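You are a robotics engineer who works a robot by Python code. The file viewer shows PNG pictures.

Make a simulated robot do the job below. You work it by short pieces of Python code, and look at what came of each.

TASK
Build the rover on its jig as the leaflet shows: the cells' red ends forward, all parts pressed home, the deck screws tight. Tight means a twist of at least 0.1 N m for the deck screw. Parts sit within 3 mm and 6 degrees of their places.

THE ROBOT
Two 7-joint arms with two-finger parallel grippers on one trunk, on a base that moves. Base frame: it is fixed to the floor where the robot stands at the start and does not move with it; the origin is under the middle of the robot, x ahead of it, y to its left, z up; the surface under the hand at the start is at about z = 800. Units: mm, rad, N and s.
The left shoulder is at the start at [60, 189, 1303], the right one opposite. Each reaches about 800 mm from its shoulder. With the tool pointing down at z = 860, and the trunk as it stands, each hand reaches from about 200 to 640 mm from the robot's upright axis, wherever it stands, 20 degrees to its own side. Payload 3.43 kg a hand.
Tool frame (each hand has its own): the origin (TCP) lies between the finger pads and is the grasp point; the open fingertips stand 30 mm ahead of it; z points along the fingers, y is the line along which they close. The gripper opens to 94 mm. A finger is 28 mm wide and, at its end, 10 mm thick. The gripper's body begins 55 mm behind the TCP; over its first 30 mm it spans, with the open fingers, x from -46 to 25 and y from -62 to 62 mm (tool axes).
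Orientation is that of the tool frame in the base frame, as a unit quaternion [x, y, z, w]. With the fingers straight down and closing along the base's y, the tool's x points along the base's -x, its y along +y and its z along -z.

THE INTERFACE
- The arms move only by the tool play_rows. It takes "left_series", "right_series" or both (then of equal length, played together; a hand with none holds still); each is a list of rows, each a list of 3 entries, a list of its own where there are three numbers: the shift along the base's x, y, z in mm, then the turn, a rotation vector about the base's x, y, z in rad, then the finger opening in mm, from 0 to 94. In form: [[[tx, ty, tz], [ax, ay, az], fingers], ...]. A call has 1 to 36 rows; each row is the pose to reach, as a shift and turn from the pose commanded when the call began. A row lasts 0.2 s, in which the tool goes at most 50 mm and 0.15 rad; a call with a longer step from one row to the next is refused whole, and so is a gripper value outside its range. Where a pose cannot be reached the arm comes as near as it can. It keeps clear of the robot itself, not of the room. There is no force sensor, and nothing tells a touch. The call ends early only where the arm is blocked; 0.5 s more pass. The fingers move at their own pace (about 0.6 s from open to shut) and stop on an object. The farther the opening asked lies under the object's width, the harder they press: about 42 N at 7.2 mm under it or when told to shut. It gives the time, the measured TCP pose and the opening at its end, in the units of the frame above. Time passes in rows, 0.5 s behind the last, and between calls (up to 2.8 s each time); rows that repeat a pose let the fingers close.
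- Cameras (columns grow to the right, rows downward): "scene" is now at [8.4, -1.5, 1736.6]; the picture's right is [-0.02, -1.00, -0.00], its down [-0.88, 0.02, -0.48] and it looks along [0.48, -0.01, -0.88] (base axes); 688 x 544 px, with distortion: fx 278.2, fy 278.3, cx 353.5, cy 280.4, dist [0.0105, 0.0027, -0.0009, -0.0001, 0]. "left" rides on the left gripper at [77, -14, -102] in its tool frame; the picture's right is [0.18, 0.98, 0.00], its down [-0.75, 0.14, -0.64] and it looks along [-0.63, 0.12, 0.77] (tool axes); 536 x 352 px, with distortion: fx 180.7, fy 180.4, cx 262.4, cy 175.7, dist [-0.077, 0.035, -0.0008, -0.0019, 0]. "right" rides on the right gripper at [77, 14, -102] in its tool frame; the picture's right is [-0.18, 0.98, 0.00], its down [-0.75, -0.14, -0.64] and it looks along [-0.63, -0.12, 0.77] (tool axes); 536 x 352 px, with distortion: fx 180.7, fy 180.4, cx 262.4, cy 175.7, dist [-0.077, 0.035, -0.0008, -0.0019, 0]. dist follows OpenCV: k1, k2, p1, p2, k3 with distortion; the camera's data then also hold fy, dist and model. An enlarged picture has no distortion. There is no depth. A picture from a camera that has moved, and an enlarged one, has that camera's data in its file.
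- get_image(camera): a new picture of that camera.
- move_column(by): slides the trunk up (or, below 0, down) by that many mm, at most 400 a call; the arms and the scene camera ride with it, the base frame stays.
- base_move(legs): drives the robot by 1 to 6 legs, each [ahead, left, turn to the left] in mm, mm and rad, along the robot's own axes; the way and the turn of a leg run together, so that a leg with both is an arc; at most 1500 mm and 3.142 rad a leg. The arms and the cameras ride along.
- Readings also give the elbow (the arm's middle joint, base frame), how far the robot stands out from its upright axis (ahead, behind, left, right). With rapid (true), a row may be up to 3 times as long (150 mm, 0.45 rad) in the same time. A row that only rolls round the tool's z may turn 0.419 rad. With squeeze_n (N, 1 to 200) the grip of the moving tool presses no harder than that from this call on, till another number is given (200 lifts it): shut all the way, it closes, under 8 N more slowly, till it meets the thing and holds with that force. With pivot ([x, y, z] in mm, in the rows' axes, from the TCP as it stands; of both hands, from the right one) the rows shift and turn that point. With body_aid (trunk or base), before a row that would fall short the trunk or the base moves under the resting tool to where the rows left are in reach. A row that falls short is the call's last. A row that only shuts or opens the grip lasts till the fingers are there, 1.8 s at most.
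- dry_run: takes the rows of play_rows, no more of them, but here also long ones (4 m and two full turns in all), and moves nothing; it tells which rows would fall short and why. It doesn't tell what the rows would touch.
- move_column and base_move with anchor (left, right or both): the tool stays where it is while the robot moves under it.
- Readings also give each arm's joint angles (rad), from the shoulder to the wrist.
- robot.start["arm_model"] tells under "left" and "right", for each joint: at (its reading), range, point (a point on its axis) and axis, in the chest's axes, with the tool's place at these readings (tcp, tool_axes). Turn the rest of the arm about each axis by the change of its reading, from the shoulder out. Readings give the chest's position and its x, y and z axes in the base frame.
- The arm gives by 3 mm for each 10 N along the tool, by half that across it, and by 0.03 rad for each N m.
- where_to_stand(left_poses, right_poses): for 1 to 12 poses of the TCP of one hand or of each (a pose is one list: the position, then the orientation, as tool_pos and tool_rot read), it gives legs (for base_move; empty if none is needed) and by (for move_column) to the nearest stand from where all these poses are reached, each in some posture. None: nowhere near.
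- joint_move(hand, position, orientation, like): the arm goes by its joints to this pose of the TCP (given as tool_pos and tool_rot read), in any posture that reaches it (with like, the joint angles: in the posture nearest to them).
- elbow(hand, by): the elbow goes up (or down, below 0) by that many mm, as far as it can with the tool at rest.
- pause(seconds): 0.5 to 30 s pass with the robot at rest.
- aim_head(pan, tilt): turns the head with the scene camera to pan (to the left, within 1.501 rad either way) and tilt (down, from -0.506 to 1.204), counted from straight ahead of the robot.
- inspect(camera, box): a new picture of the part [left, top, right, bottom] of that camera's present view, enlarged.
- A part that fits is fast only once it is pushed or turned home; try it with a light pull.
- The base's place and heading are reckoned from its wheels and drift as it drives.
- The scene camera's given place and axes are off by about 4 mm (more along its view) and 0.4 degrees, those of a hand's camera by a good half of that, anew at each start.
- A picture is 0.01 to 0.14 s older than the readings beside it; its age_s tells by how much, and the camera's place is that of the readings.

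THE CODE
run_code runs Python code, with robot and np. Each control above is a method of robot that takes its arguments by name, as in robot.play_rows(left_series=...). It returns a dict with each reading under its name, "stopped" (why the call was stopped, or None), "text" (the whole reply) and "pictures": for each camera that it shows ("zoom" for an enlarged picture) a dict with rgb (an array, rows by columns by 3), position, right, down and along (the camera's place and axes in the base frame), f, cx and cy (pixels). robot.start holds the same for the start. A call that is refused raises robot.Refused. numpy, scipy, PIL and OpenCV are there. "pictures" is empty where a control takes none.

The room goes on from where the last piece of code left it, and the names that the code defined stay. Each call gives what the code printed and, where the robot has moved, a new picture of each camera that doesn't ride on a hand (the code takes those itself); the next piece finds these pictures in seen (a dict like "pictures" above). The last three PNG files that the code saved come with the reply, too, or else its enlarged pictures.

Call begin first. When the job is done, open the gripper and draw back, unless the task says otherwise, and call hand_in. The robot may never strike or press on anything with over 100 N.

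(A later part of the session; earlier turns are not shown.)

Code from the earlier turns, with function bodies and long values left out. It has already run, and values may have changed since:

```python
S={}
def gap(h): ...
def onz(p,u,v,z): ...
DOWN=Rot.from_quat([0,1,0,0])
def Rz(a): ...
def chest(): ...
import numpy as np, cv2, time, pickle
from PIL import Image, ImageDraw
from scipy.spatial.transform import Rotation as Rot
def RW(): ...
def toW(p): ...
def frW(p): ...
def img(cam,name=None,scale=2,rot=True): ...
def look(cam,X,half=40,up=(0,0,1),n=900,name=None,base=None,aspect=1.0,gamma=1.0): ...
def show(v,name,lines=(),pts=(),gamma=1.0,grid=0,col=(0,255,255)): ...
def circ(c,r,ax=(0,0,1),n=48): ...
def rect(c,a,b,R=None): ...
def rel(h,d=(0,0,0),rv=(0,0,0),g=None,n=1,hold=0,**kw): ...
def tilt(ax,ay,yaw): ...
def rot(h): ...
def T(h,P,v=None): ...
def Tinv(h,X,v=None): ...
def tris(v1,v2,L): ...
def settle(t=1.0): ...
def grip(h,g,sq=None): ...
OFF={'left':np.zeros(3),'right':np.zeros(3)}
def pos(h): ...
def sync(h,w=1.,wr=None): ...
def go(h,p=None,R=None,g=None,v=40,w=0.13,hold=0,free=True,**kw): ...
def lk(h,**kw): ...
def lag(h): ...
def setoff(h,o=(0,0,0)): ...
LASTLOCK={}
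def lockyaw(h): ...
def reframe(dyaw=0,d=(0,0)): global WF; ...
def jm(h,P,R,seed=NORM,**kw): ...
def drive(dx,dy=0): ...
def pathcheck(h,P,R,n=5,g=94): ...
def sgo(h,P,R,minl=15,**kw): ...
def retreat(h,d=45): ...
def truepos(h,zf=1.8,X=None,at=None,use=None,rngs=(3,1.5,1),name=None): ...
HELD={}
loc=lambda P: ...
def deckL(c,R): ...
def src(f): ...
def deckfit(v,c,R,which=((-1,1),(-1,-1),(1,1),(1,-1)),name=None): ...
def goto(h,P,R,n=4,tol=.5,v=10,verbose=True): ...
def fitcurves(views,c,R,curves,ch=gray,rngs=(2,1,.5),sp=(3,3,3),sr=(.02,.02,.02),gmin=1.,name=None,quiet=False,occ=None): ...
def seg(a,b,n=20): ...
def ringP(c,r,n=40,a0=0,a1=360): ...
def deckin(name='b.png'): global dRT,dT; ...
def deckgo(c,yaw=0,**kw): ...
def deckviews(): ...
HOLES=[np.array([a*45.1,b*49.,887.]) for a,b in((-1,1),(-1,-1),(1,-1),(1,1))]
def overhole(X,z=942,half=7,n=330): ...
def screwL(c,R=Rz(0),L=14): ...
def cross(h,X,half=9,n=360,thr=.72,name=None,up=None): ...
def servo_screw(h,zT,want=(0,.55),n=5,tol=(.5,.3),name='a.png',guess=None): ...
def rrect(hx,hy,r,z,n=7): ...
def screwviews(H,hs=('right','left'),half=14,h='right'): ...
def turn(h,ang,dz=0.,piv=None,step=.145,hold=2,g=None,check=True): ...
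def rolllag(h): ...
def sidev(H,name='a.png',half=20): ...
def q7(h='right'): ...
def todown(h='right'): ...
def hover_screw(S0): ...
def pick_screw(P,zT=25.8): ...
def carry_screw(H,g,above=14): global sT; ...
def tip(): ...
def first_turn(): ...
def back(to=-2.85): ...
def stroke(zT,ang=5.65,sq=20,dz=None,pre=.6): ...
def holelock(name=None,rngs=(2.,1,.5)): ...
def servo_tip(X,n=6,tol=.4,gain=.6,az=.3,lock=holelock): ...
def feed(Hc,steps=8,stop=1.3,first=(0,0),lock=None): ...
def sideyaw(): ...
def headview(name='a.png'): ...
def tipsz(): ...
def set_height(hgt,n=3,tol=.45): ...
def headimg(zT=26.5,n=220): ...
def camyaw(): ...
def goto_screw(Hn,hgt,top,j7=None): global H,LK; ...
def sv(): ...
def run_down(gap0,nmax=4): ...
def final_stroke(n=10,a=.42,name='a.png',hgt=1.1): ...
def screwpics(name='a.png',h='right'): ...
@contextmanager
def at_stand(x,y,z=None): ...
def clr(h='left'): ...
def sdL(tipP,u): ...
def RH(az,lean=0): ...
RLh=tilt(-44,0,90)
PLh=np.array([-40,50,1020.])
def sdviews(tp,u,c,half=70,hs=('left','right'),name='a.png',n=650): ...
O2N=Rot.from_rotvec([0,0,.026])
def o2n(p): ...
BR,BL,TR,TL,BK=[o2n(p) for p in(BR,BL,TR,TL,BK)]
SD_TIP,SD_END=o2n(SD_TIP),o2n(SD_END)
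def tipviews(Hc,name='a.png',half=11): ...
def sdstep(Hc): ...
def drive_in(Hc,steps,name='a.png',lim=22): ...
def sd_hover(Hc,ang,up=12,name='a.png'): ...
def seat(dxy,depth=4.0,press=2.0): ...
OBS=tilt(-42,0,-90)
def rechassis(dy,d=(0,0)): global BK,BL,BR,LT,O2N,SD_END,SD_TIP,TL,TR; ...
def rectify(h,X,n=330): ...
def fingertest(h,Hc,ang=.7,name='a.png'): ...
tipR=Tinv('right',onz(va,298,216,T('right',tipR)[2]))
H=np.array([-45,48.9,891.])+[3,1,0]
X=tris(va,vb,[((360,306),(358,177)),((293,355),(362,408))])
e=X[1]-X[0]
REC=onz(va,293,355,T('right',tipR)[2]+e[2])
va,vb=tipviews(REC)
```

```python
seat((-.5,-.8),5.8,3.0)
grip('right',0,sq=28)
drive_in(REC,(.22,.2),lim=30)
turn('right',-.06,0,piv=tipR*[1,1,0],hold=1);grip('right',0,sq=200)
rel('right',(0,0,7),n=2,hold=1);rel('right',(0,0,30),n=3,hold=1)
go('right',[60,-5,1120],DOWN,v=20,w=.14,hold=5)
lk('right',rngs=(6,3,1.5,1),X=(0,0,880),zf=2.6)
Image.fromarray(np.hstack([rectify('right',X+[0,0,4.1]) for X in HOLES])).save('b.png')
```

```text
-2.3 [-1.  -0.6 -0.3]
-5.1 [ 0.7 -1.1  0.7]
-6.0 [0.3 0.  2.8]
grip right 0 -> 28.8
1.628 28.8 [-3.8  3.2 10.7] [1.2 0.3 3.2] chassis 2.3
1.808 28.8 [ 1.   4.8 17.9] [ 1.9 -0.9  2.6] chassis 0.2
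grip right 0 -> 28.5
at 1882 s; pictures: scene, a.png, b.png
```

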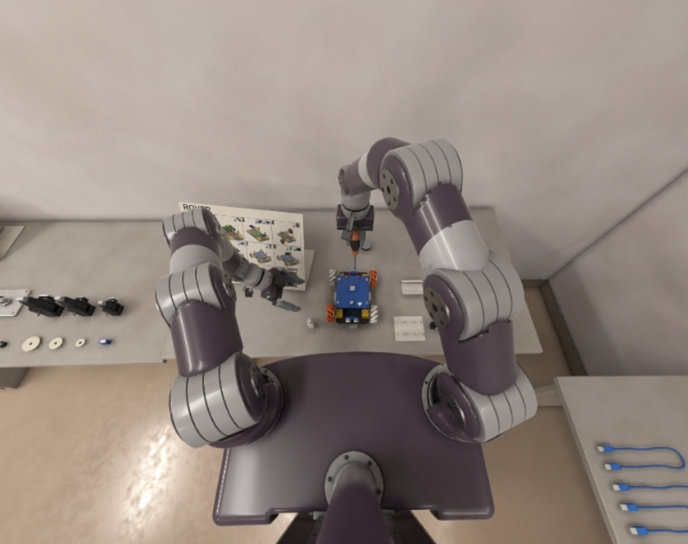

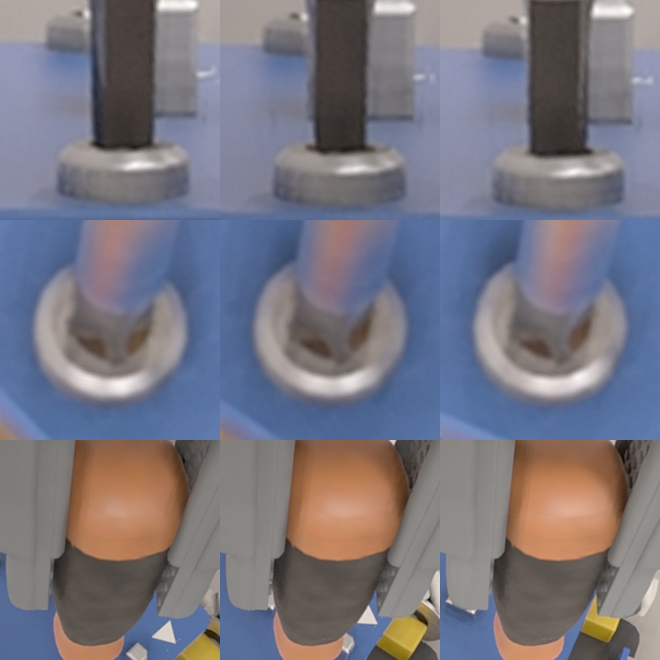

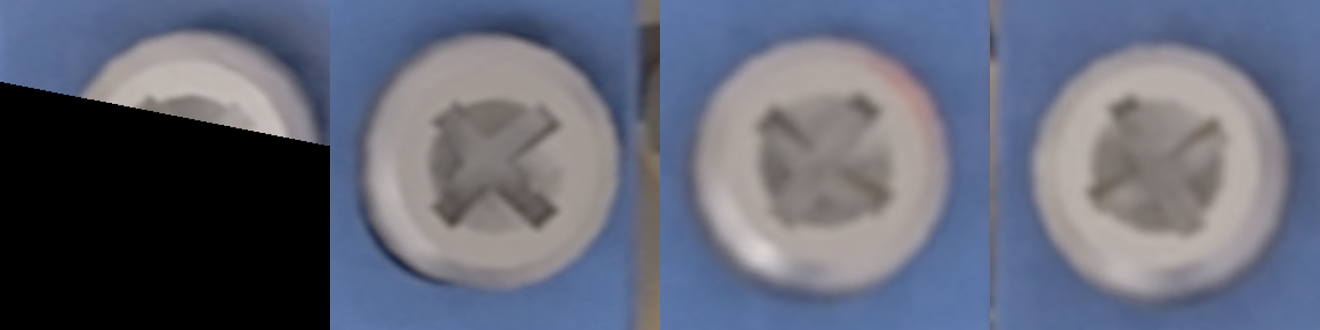

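```python
setoff('left');setoff('right')
go('right',[0,-180,1135],DOWN,v=30)
sgo('left',[-110,240,1060],OBS,v=30)
jm('left',[-110,225,1110],tilt(-35,0,90),seed=np.array([0,.6,.3,2.,1.6,.7,.1]))
go('left',PLh+RLh.apply([0,0,-85]),RLh,g=56,v=25,hold=1)
RRh=tilt(43,0,0)
go('right',[-30,-110,1120],tilt(20,0,0),v=20,w=.1)
go('right',[-40,-60,1100],RRh,v=15,w=.1)
go('right',[-40,-14,1056],RRh,v=12,hold=5);print(S['right_joint angles'],S['left_joint angles'])
tp=T('right',tipR);u=T('right',[-1.5,.55,0])-tp;u/=np.linalg.norm(u)
vs=sdviews(tp,u,tp+u*100,half=105)
```

```text
jm [ 0.48  0.73 -0.    2.2   0.83  0.74  0.27] 0.01
left [-110.21   225.398 1109.163] z [ 0.    -0.574 -0.819] y [-1.    -0.001  0.001] gap 94.0 q [0.48  0.702 0.051 2.166 0.819 0.745 0.284]
[-0.084, 0.541, 0.869, 1.503, 1.464, 0.749, -1.243] [0.159, 0.89, 0.094, 1.957, 1.168, 0.829, 0.271]
at 1897 s; pictures: scene, a.png
```

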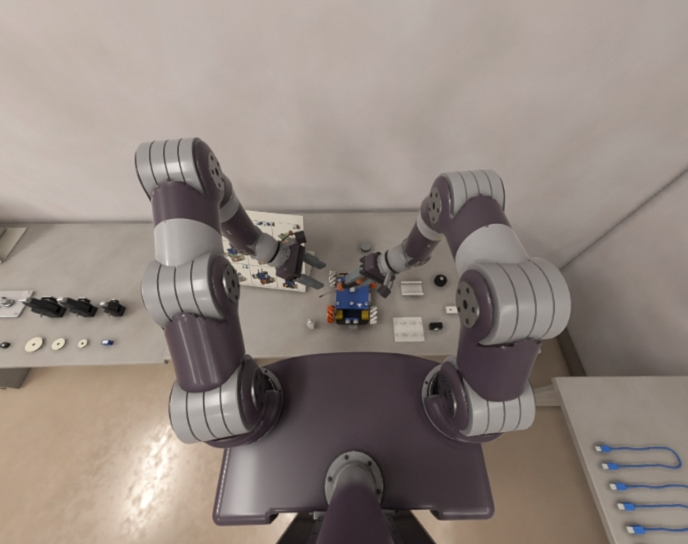

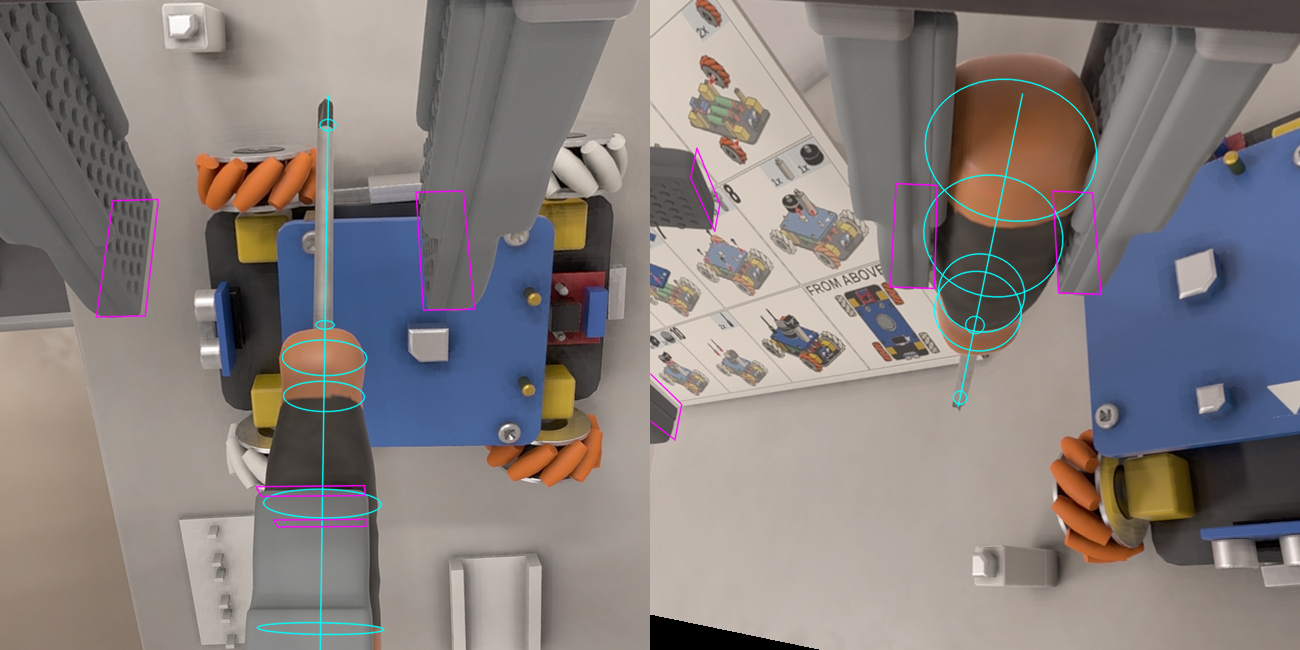

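```python
tipT=np.array([-126.6,.1,29.3]);uT=np.array([.9984,0,-.056])
RL2=Rot.align_vectors([u,RLh.apply([0,1,0])],[uT,[0,1,0]],weights=[100,1])[0];PL2=tp+[-.7,0,0]-RL2.apply(tipT);sync('left',1)
go('left',PL2+RL2.apply([0,0,-45]),RL2,v=15,hold=1)
go('left',PL2,RL2,v=8,hold=4)
vs=sdviews(tp,u,tp+u*130,half=55)
print(Tinv('left',tp+u*127).round(1))
```

```text
[ 2.6 -0.1 21.5]
at 1901 s; pictures: scene, a.png
```

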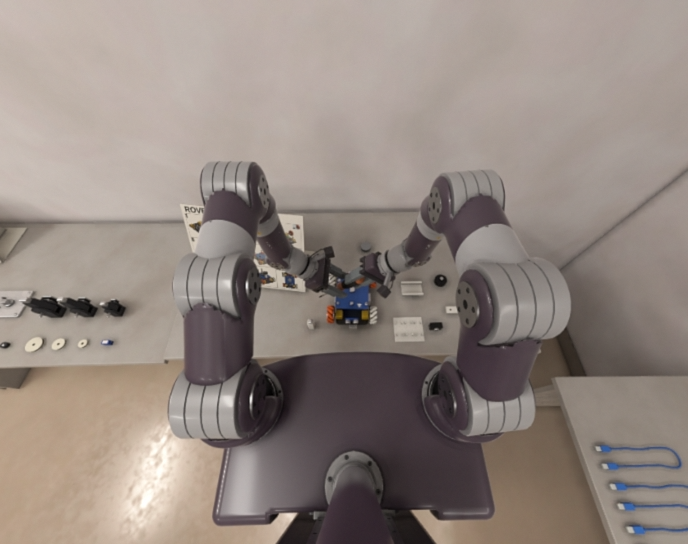

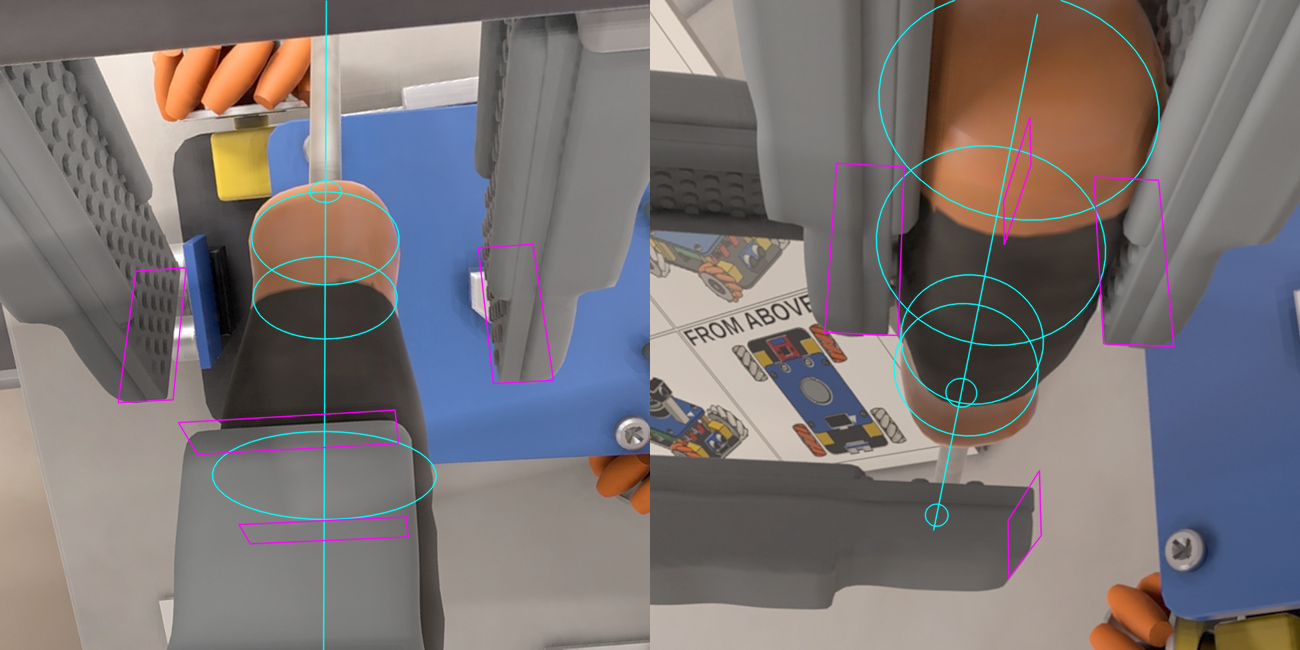

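```python
rel('left',rot('left').apply([2,0,0]),hold=2)
grip('left',0,sq=12);grip('left',0,sq=200);assert 25<gap('left')<33
tipT=Tinv('left',T('right',tipR));uT=rot('left').inv().apply(u);print(tipT,uT)
grip('right',56);HELD.pop('right')
retreat('right',85);settle(.6)
vs=sdviews(T('left',tipT),rot('left').apply(uT),T('left',[20,0,20]),half=80);print(gap('left'))
```

```text
grip left 0 -> 29.7
grip left 0 -> 29.2
[-127.011    1.018   28.314] [ 0.999 -0.004 -0.053]
grip right 56 -> 56.3
29.2
at 1908 s; pictures: scene, a.png
```

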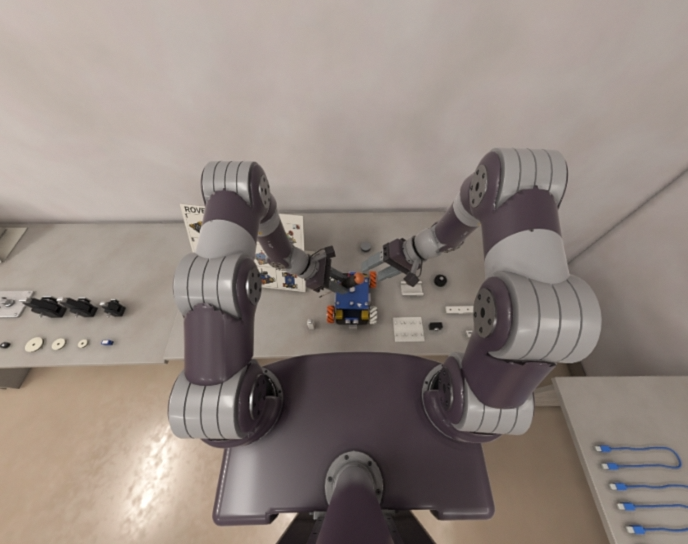

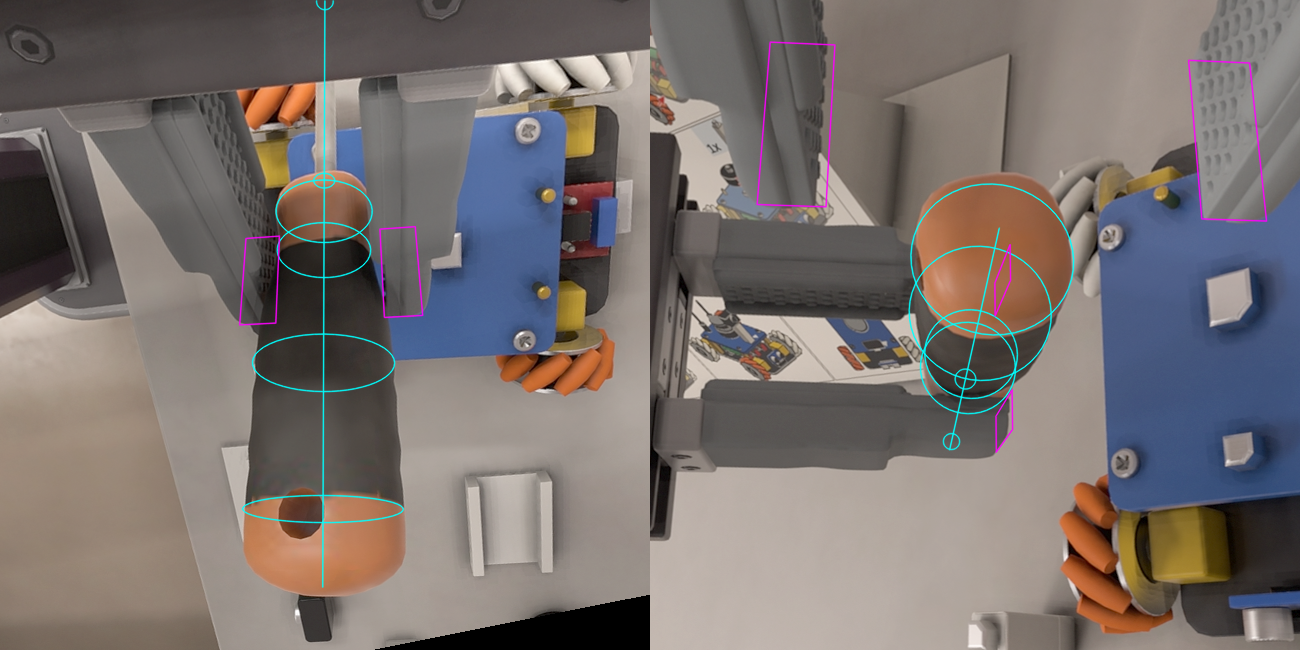

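```python
go('right',[-40,-200,1110],tilt(15,0,0),v=30);go('right',[-50,-280,1070],DOWN,v=30)
go('left',[-30,80,1080],tilt(-20,0,50),v=25,w=.11)
go('left',[-20,110,1130],tilt(0,0,-10),v=25,w=.11)
RS=O2N*tilt(0,0,-86.8)
go('left',[20,160,1175],RS,v=25,w=.11,hold=1);print(S['left_joint angles'],S['right_joint angles'],S['chest position'])
def drive_to(x,y):
    c=chest()[0];c[:2]=S['robot x, y, heading'][:2];d=frW([x,y,0])-c;hd=S['robot x, y, heading'][2];d=Rot.from_rotvec([0,0,-hd]).apply(d);drive(float(d[0]),float(d[1]));print(toW(chest()[0]).round())
STAND2=O2N.apply([-150,137,0]);print(STAND2,np.degrees(O2N.as_rotvec()[2]))
drive_to(*O2N.apply([-230,137,0])[:2])
v=look('scene',(150,250,900),420,up=(1,0,0),n=1000,aspect=.7);show(v,'a.png',[np.array([BR,BL,TL,TR,BR])],gamma=.8);print(pos('left').round(),pos('right').round())
```

```text
[-0.079, 0.644, -0.037, 1.847, 0.007, 0.688, -1.447] [0.291, 0.464, 0.565, 1.826, -0.005, 0.284, -0.237] [52.4, -122.8, 1331.1]
[-156.401  129.645    0.   ] 2.7501974166279513
None [231.5, 51.2, 0.202]
[-236.  124. 1331.]
[ 225.  302. 1175.] [ 157. -143. 1070.]
at 1923 s; pictures: scene, a.png
```

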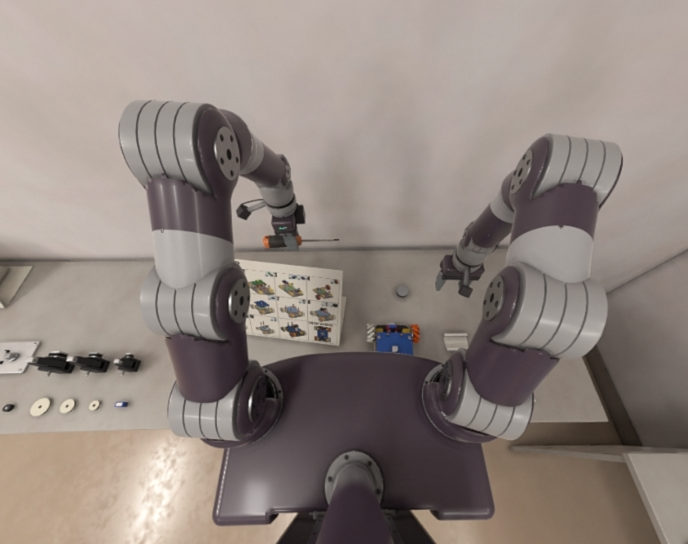

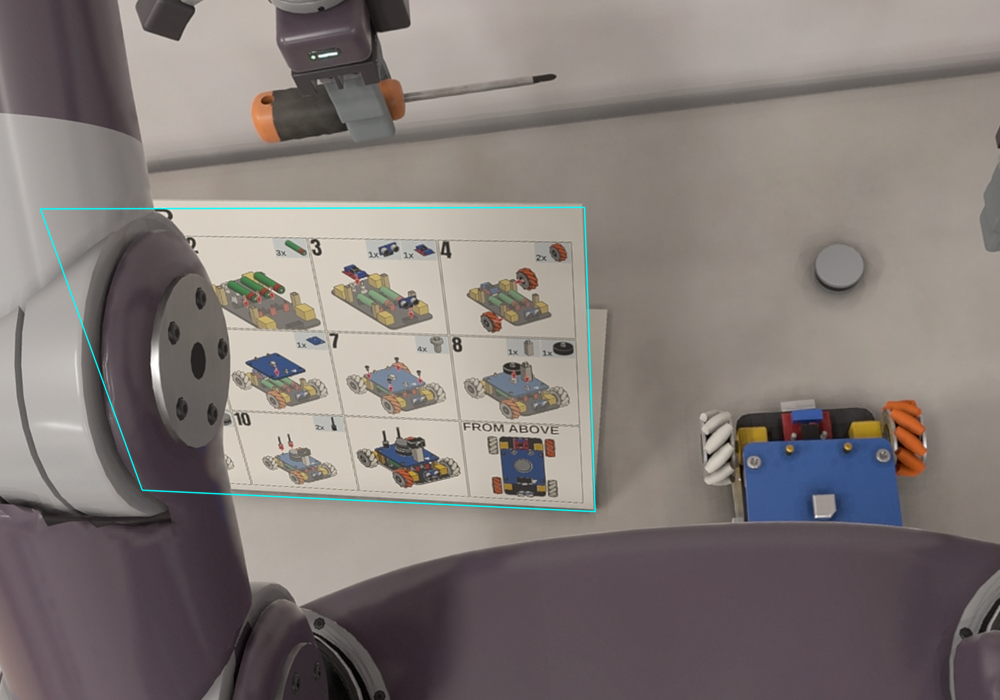

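```python
drive_to(*STAND2[:2])
SDu=(SD_END-SD_TIP)/np.linalg.norm(SD_END-SD_TIP)
RS=Rot.align_vectors([SDu,[0,0,-1]],[uT,[0,0,1]],weights=[100,1])[0];PS=SD_TIP-RS.apply(tipT);print(PS.round(1),RS.apply([0,0,1]).round(3))
sgo('left',[PS[0]-8,PS[1],1150],RS,v=25);clr()
sgo('left',[PS[0]-4,PS[1],1000],RS,v=25);clr()
sgo('left',PS+[0,0,40],RS,v=20,hold=4);clr()
img('left','a.png')
v=look('left',PS+[0,0,-33],130,up=(0,-1,0),n=800);show(v,'b.png',[np.array([O2N.apply([452.2,200,800]),O2N.apply([451.8,400,800])]),np.array([O2N.apply([236.5,153.9,802]),O2N.apply([236.5+55,153.9+418,802])])],gamma=.7)
```

```text
None [319.7, 64.7, 0.204]
[-152.  129. 1332.]
[345.5 294.  834.3] [-0.  0. -1.]
[-0.11  0.77 -0.04  1.72  0.    0.69 -1.42] (leaflet gap, lowest z, farthest x) {'fing': (143, 1119, 357), 'body': (159, 1204, 408), 'cam': (189, 1231, 342), 'wrist': (206, 1226, 388), 'fore': (273, 1305, 388), 'upper': (360, 1382, 205)}
[-0.1   1.09  0.08  1.54  0.01  0.43 -1.42] (leaflet gap, lowest z, farthest x) {'fing': (129, 969, 360), 'body': (80, 1054, 411), 'cam': (95, 1081, 345), 'wrist': (111, 1076, 391), 'fore': (152, 1155, 391), 'upper': (300, 1341, 262)}
[-0.1   1.46  0.09  1.22  0.01  0.38 -1.42] (leaflet gap, lowest z, farthest x) {'fing': (109, 843, 367), 'body': (89, 928, 418), 'cam': (111, 955, 351), 'wrist': (104, 950, 397), 'fore': (90, 1029, 397), 'upper': (188, 1253, 281)}
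at 1932 s; pictures: scene, a.png, b.png
```

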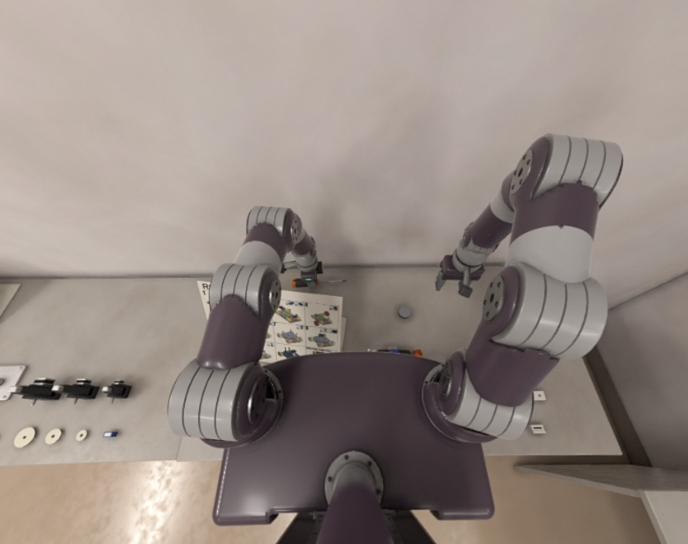

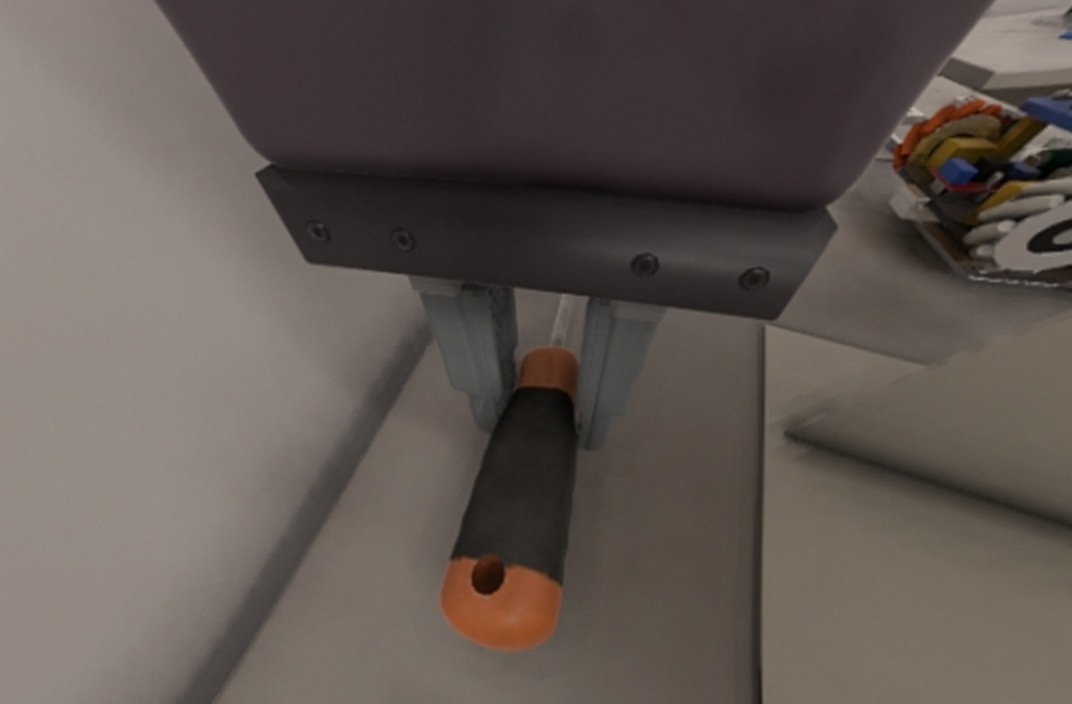

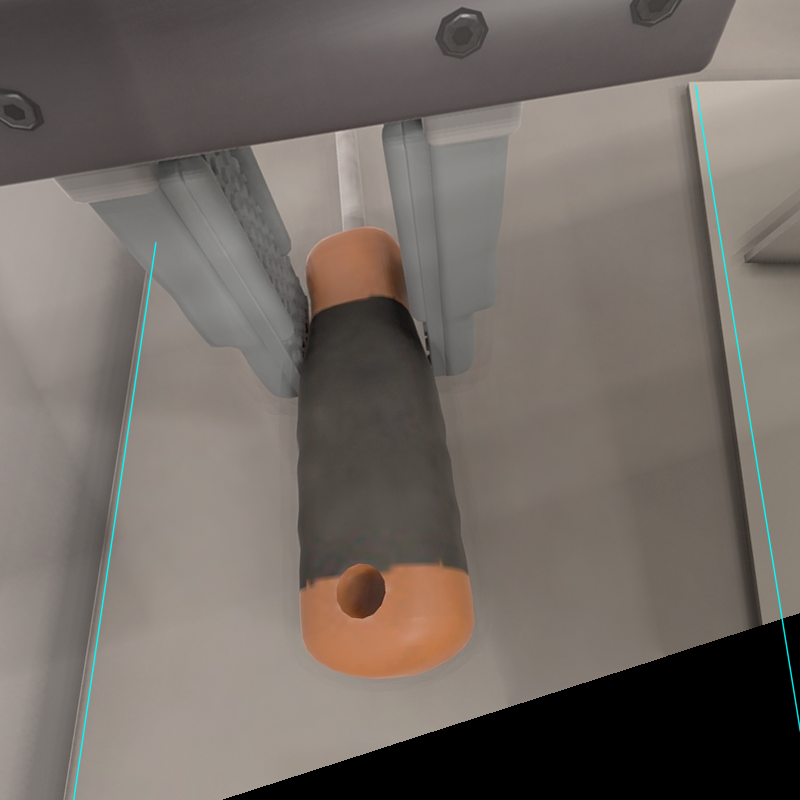

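```python
sync('left',1)
sgo('left',PS+[2,0,5],RS,v=10,hold=3);print(lag('left').round(1));sync('left',1)
for i in range(5):
    rel('left',(0,0,-1.7),hold=2);print((pos('left')-PS).round(1),lag('left').round(1))
    if lag('left')[2]>1.2: break
grip('left',50)
sgo('left',PS+[-4,10,115],RS,v=20,hold=4)
v=look('left',(SD_TIP+SD_END)/2,125,up=(0,-1,0),n=800);show(v,'a.png',sdL(SD_TIP+[2,0,0],SDu),gamma=.7)
```

```text
[ 0.6 -0.1 -0.1]
[1.4 0.  2.8] [-1.2  0.1 -0.5]
[ 1.5 -0.9  1.2] [-1.1 -0.8 -0.4]
[ 2.3 -0.1  0.9] [-0.3  0.   1.1]
[ 2.4 -0.   1.3] [-0.2  0.1  3.1]
grip left 50 -> 50.1
at 1939 s; pictures: scene, a.png
```

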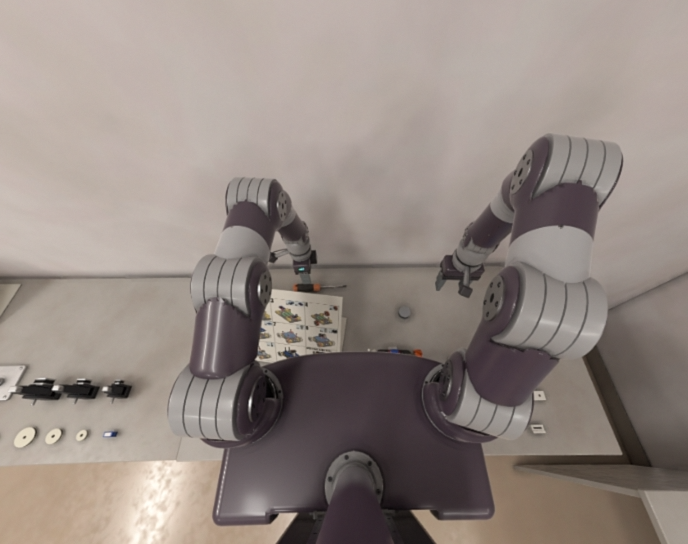

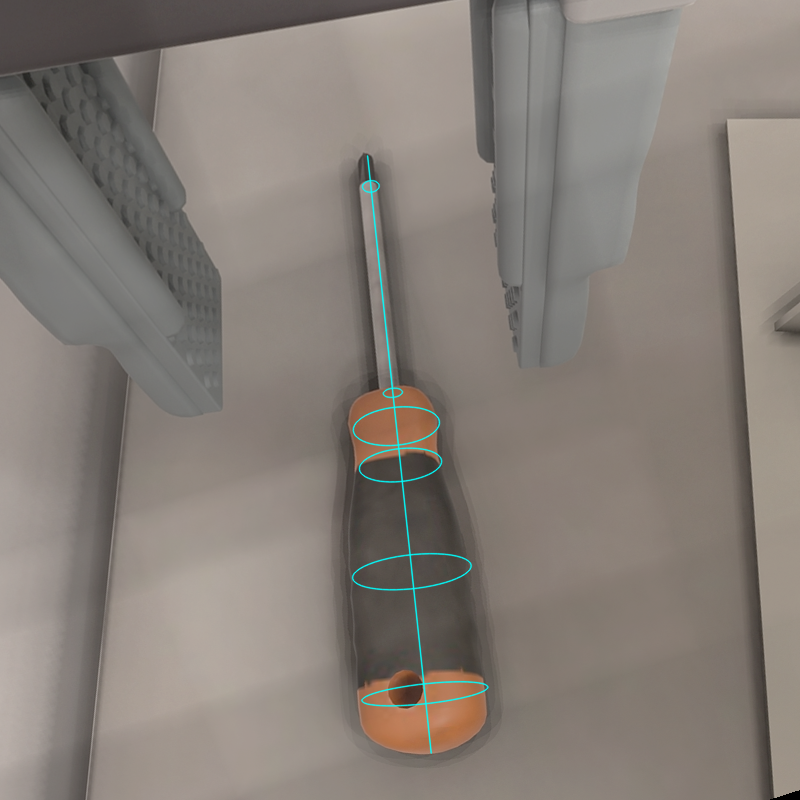

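```python
A2=o2n([344,441,830]);print(A2)
RA=O2N*tilt(0,0,-90)
sgo('left',[A2[0]+5,A2[1]-50,985],RA,g=60,v=25,hold=4);clr()
a1=look('left',A2,50,up=(0,-1,0),n=700)
sgo('left',[A2[0]+5,A2[1]+45,950],RA,v=25,hold=4);clr()
a2=look('left',A2+[0,0,10],55,up=(0,0,1),n=700)
Image.fromarray(np.hstack([show(a1,None,gamma=.55),show(a2,None,gamma=.55)])).save('a.png')
```

```text
[322.444 456.998 830.   ]
[ 0.16  1.06  0.16  1.53  0.02  0.38 -1.75] (leaflet gap, lowest z, farthest x) {'fing': (78, 956, 374), 'body': (55, 1041, 393), 'cam': (73, 1068, 332), 'wrist': (82, 1063, 375), 'fore': (125, 1142, 374), 'upper': (298, 1344, 258)}
[ 0.35  1.23  0.13  1.33 -0.01  0.45 -1.92] (leaflet gap, lowest z, farthest x) {'fing': (71, 920, 372), 'body': (48, 1005, 392), 'cam': (68, 1032, 331), 'wrist': (66, 1027, 374), 'fore': (94, 1106, 374), 'upper': (255, 1319, 252)}
at 1943 s; pictures: scene, a.png
```

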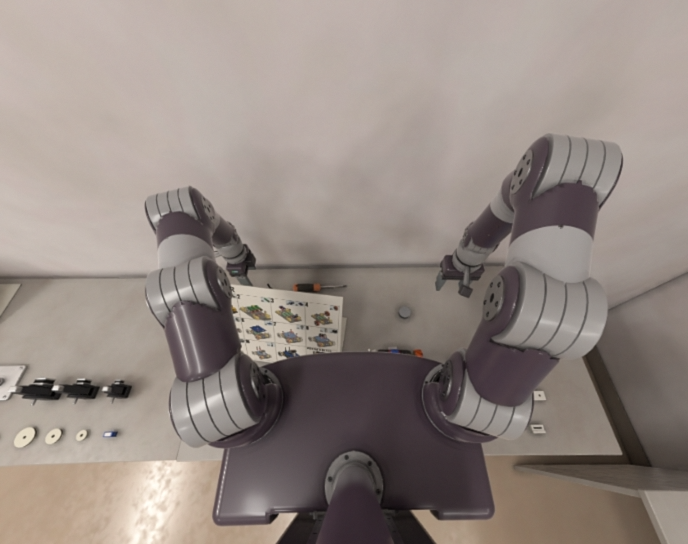

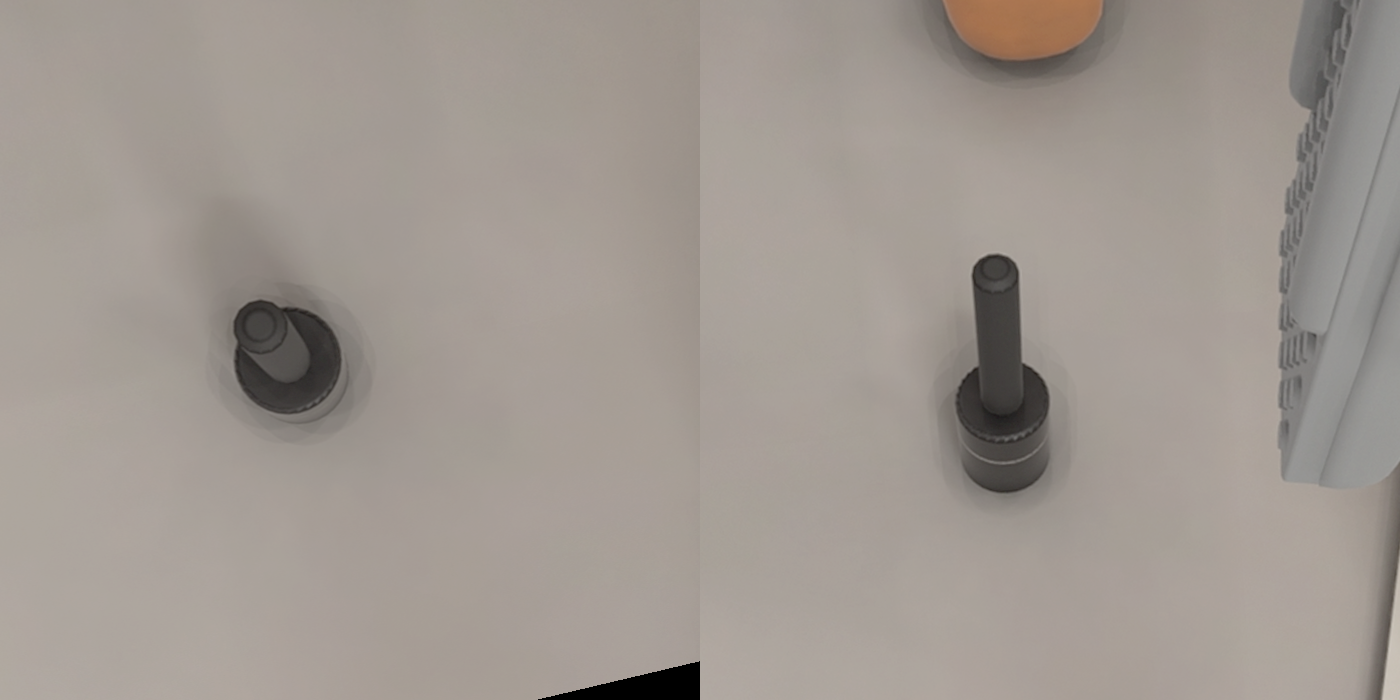

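```python
X=tris(a1,a2,[((260,324),(295,268)),((288,360),(303,402))])
for v,pts,z in((a1,[(235,360),(341,360)],X[1][2]),(a2,[(256,402),(350,402)],X[1][2]),(a2,[(272,274),(319,274)],X[0][2]-1.5),(a2,[(305,491)],800.)):
    print([onz(v,*p,z).round(1).tolist() for p in pts])
```

```text
[331.08 457.44 862.82] 0.75
[331.13 457.52 821.46] 0.89
[[339.9, 457.5, 821.5], [324.2, 457.6, 821.5]]
[[338.1, 458.5, 821.5], [322.4, 456.5, 821.5]]
[[333.7, 458.0, 861.3], [326.9, 457.1, 861.3]]
[[329.5, 464.0, 800.0]]
at 1943 s; pictures: none, as the robot has not moved
```

```python
def antL(b,R=Rz(0)):
    z=R.apply([0,0,1.]);return [circ(b,7.85,z),circ(b+z*19.8,7.85,z),circ(b+z*60,3.5,z)]
AB=np.array([331.1,457.4,801.6]);sync('left',1)
sgo('left',[AB[0],AB[1],900],RA,g=36,v=15,hold=4)
a3=look('left',AB+[0,0,25],40,up=(0,0,1),n=650)
def antfit(v,b,name=None,R=Rz(0),sp=(4,4,.01)):
    d=v['position']-b;az=np.degrees(np.arctan2(d[1],d[0]));e=np.array([-np.sin(np.radians(az)),np.cos(np.radians(az)),0])
    C=[ringP([0,0,0.3],7.85,24,az-80,az+80),ringP([0,0,19.5],7.85,24,az+100,az+150),ringP([0,0,19.5],7.85,24,az+210,az+260)]+[seg(e*s*7.85+[0,0,2],e*s*7.85+[0,0,18],8) for s in(1,-1)]+[seg(e*s*3.5+[0,0,36],e*s*3.5+[0,0,58],12) for s in(1,-1)]
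    return fitcurves([v],b,R,C,rngs=(2.5,1.2,.6),sp=sp,sr=(1e-4,1e-4,1e-4),name=name)[0]
b=antfit(a3,AB,'a.png');print(Tinv('left',b).round(2));print(pathcheck('left',[AB[0],AB[1],836],RA,g=36)[0])
```

```text
fit [332.45 457.14 801.6 ] rot mrad [ 0. -0.  0.] n 112 res 0.06
[ 0.78  0.22 99.9 ]
{'fing': (49, 806), 'body': (46, 891), 'cam': (72, 918), 'wrist': (72, 913), 'fore': (45, 992), 'upper': (147, 1212)}
at 1945 s; pictures: scene, a.png
```

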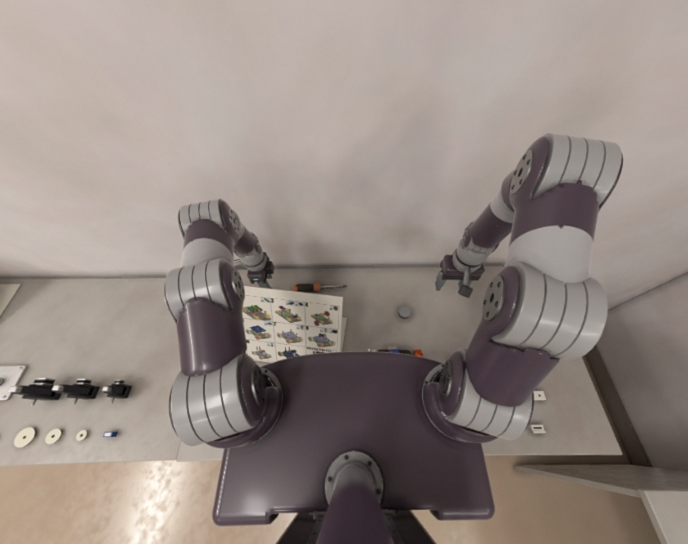

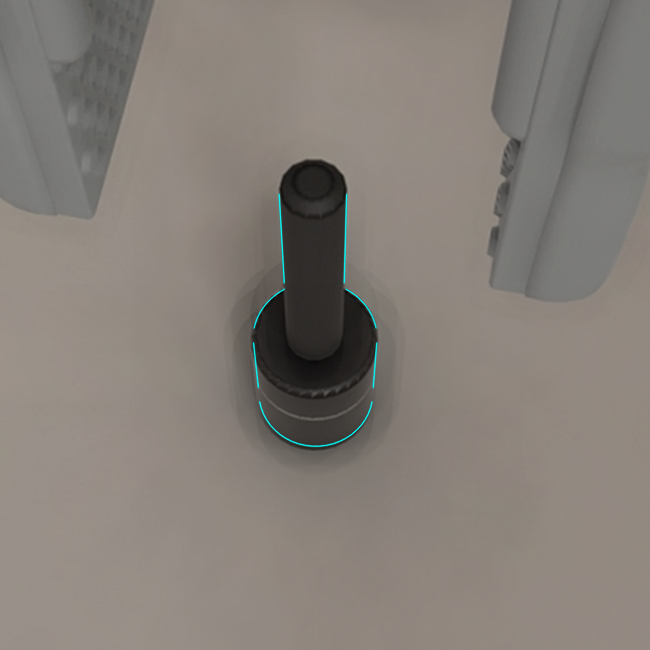

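```python
sync('left',1);AB=b
sgo('left',AB+[0,0,36],RA,v=10,hold=4);clr()
def ant_centre(h,b,n=3,tol=.5,name='a.png'):
    w=np.array([0,.1 if h=='left' else .55])
    for i in range(n):
        v=look(h,b+[0,0,22],38,up=(0,0,1),n=600);b=antfit(v,b,name);g=Tinv(h,b);print('in tool',g.round(2));e=g[:2]-w
        if abs(e[1])<tol and abs(e[0])<1.5 or i==n-1: return b
        d=rot(h).apply([*e,0]);d[2]=0;rel(h,d*.8,hold=3)
AB=ant_centre('left',AB)
grip('left',0,sq=7);grip('left',0,sq=30);aT=Tinv('left',AB);aT[1]=.1
rel('left',(0,0,25),n=4,hold=3)
v=look('left',T('left',aT)+[0,0,22],38,up=(0,0,1),n=600);show(v,'b.png',antL(T('left',aT)),gamma=.55);print(gap('left'),aT)
```

```text
[ 0.26  1.59  0.11  1.02  0.01  0.43 -1.86] (leaflet gap, lowest z, farthest x) {'fing': (52, 807, 369), 'body': (49, 892, 400), 'cam': (76, 918, 340), 'wrist': (77, 914, 382), 'fore': (47, 993, 382), 'upper': (146, 1211, 262)}
fit [330.91 456.97 801.6 ] rot mrad [ 0. -0.  0.] n 112 res 0.06
in tool [-1.31 -2.92 35.61]
fit [330.41 457.67 801.6 ] rot mrad [ 0. -0.  0.] n 112 res 0.06
in tool [ 0.78  0.17 34.15]
grip left 0 -> 16.0
grip left 0 -> 15.0
15.0 [ 0.842  0.1   34.572]
at 1953 s; pictures: scene, a.png, b.png
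```

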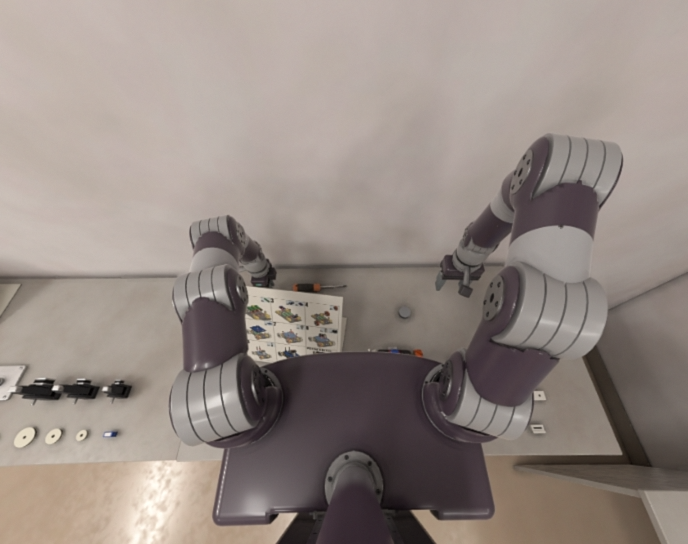

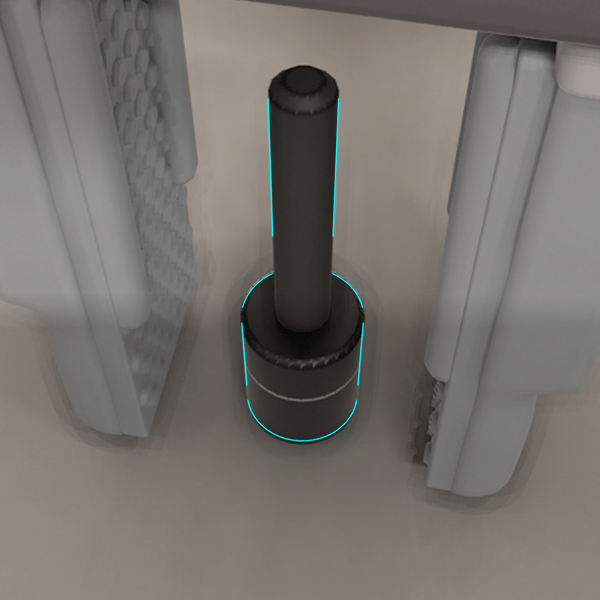

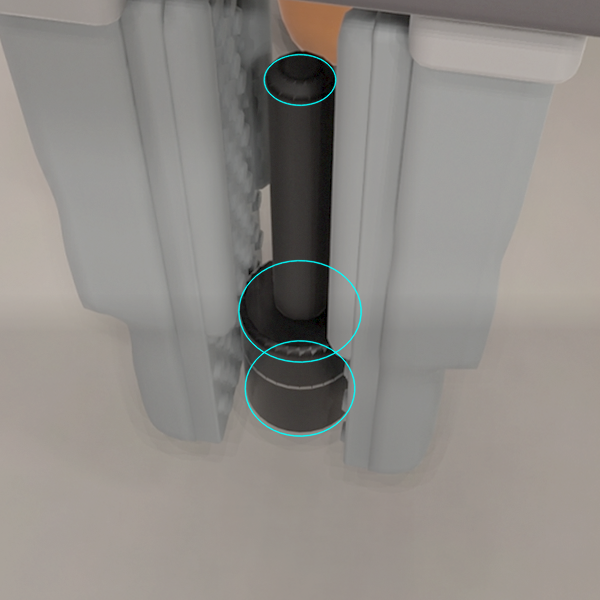

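```python
sgo('left',[AB[0]+2,AB[1],1000],RA,v=25);clr()
sgo('left',[325,400,1175],RA,v=25);clr()
drive_to(*O2N.apply([-425,0,0])[:2]);print(pos('left').round(),pos('right').round())
setoff('left');setoff('right')
go('right',[30,-10,1010],DOWN,g=60,v=35,hold=5)
t=truepos('right',X=(0,0,880),rngs=(10,6,3,1.5,1),zf=2.2,name='c.png');d=t-pos('right');yw=lockyaw('right');print(d.round(1),yw.round(1),LASTLOCK['right']['lockq'])
```

```text
[ 0.26  1.05  0.18  1.45 -0.    0.46 -1.82] (leaflet gap, lowest z, farthest x) {'fing': (106, 970, 349), 'body': (57, 1054, 398), 'cam': (76, 1082, 337), 'wrist': (89, 1077, 380), 'fore': (136, 1156, 379), 'upper': (302, 1347, 250)}
[ 0.13  0.61  0.12  1.69 -0.    0.72 -1.7 ] (leaflet gap, lowest z, farthest x) {'fing': (134, 1144, 339), 'body': (172, 1229, 389), 'cam': (204, 1256, 328), 'wrist': (215, 1251, 370), 'fore': (286, 1330, 371), 'upper': (384, 1398, 183)}
None [75.2, -122.5, 0.2]
[-421.  -20. 1331.]
[  51.  249. 1173.] [ -28. -288. 1070.]
[-1.3  2.4 -1.3] [ 0.   4.9 13. ] (195, 0.17)
at 1965 s; pictures: scene, c.png
```

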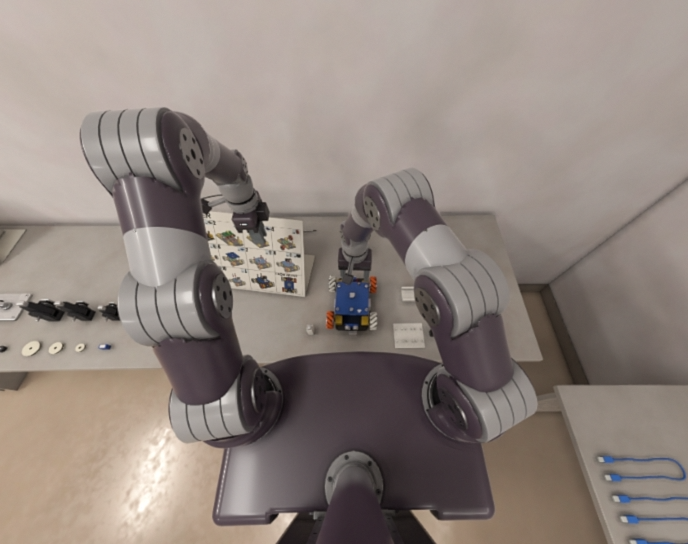

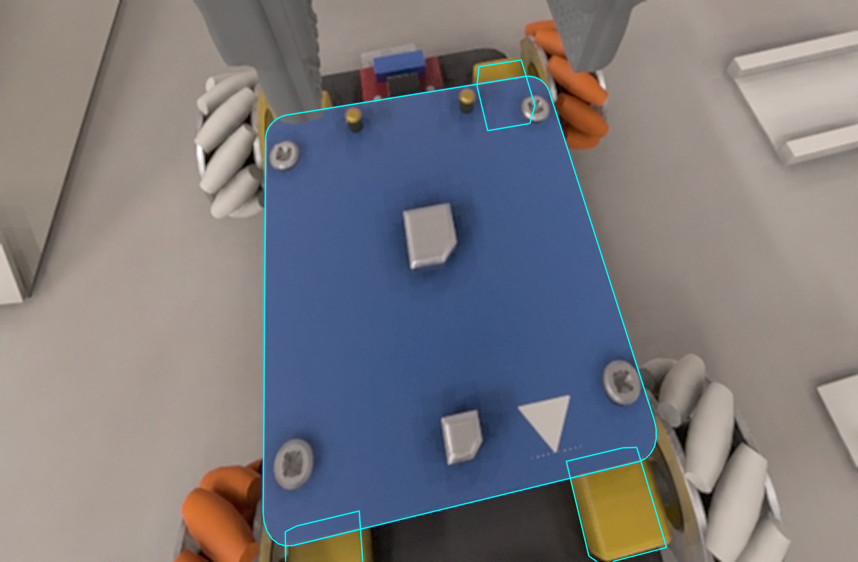

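```python
reframe(-yw[2],-d[:2]);lk('right',X=(0,0,880),zf=2.2,rngs=(4,2,1));sync('right');print(OFF,lockyaw('right').round(1))
ST=np.array([-25,335,801.])
sgo('left',[-25,300,1130],tilt(0,0,-45),v=25)
sgo('left',[ST[0],ST[1],1000],DOWN,v=25)
sgo('left',ST+[0,0,18]-DOWN.apply(aT),DOWN,v=20,hold=4);clr();sync('left',1)
img('left','a.png')
v=look('right',T('left',aT)+[0,0,10],45,n=600);show(v,'b.png',antL(T('left',aT))+[rect([ST[0],ST[1],800],30,30)],gamma=.6)
```

```text
{'left': array([0., 0., 0.]), 'right': array([ 0.006,  0.031, -1.341])} [-0.1  5.1  0.1]
[ 0.38  1.31  0.35  1.31 -0.03  0.16 -0.41] (leaflet gap, lowest z, farthest x) {'fing': (61, 824, -10), 'body': (71, 908, 22), 'cam': (177, 935, -82), 'wrist': (102, 931, 24), 'fore': (142, 1010, 23), 'upper': (322, 1256, -31)}
at 1971 s; pictures: scene, a.png, b.png
```

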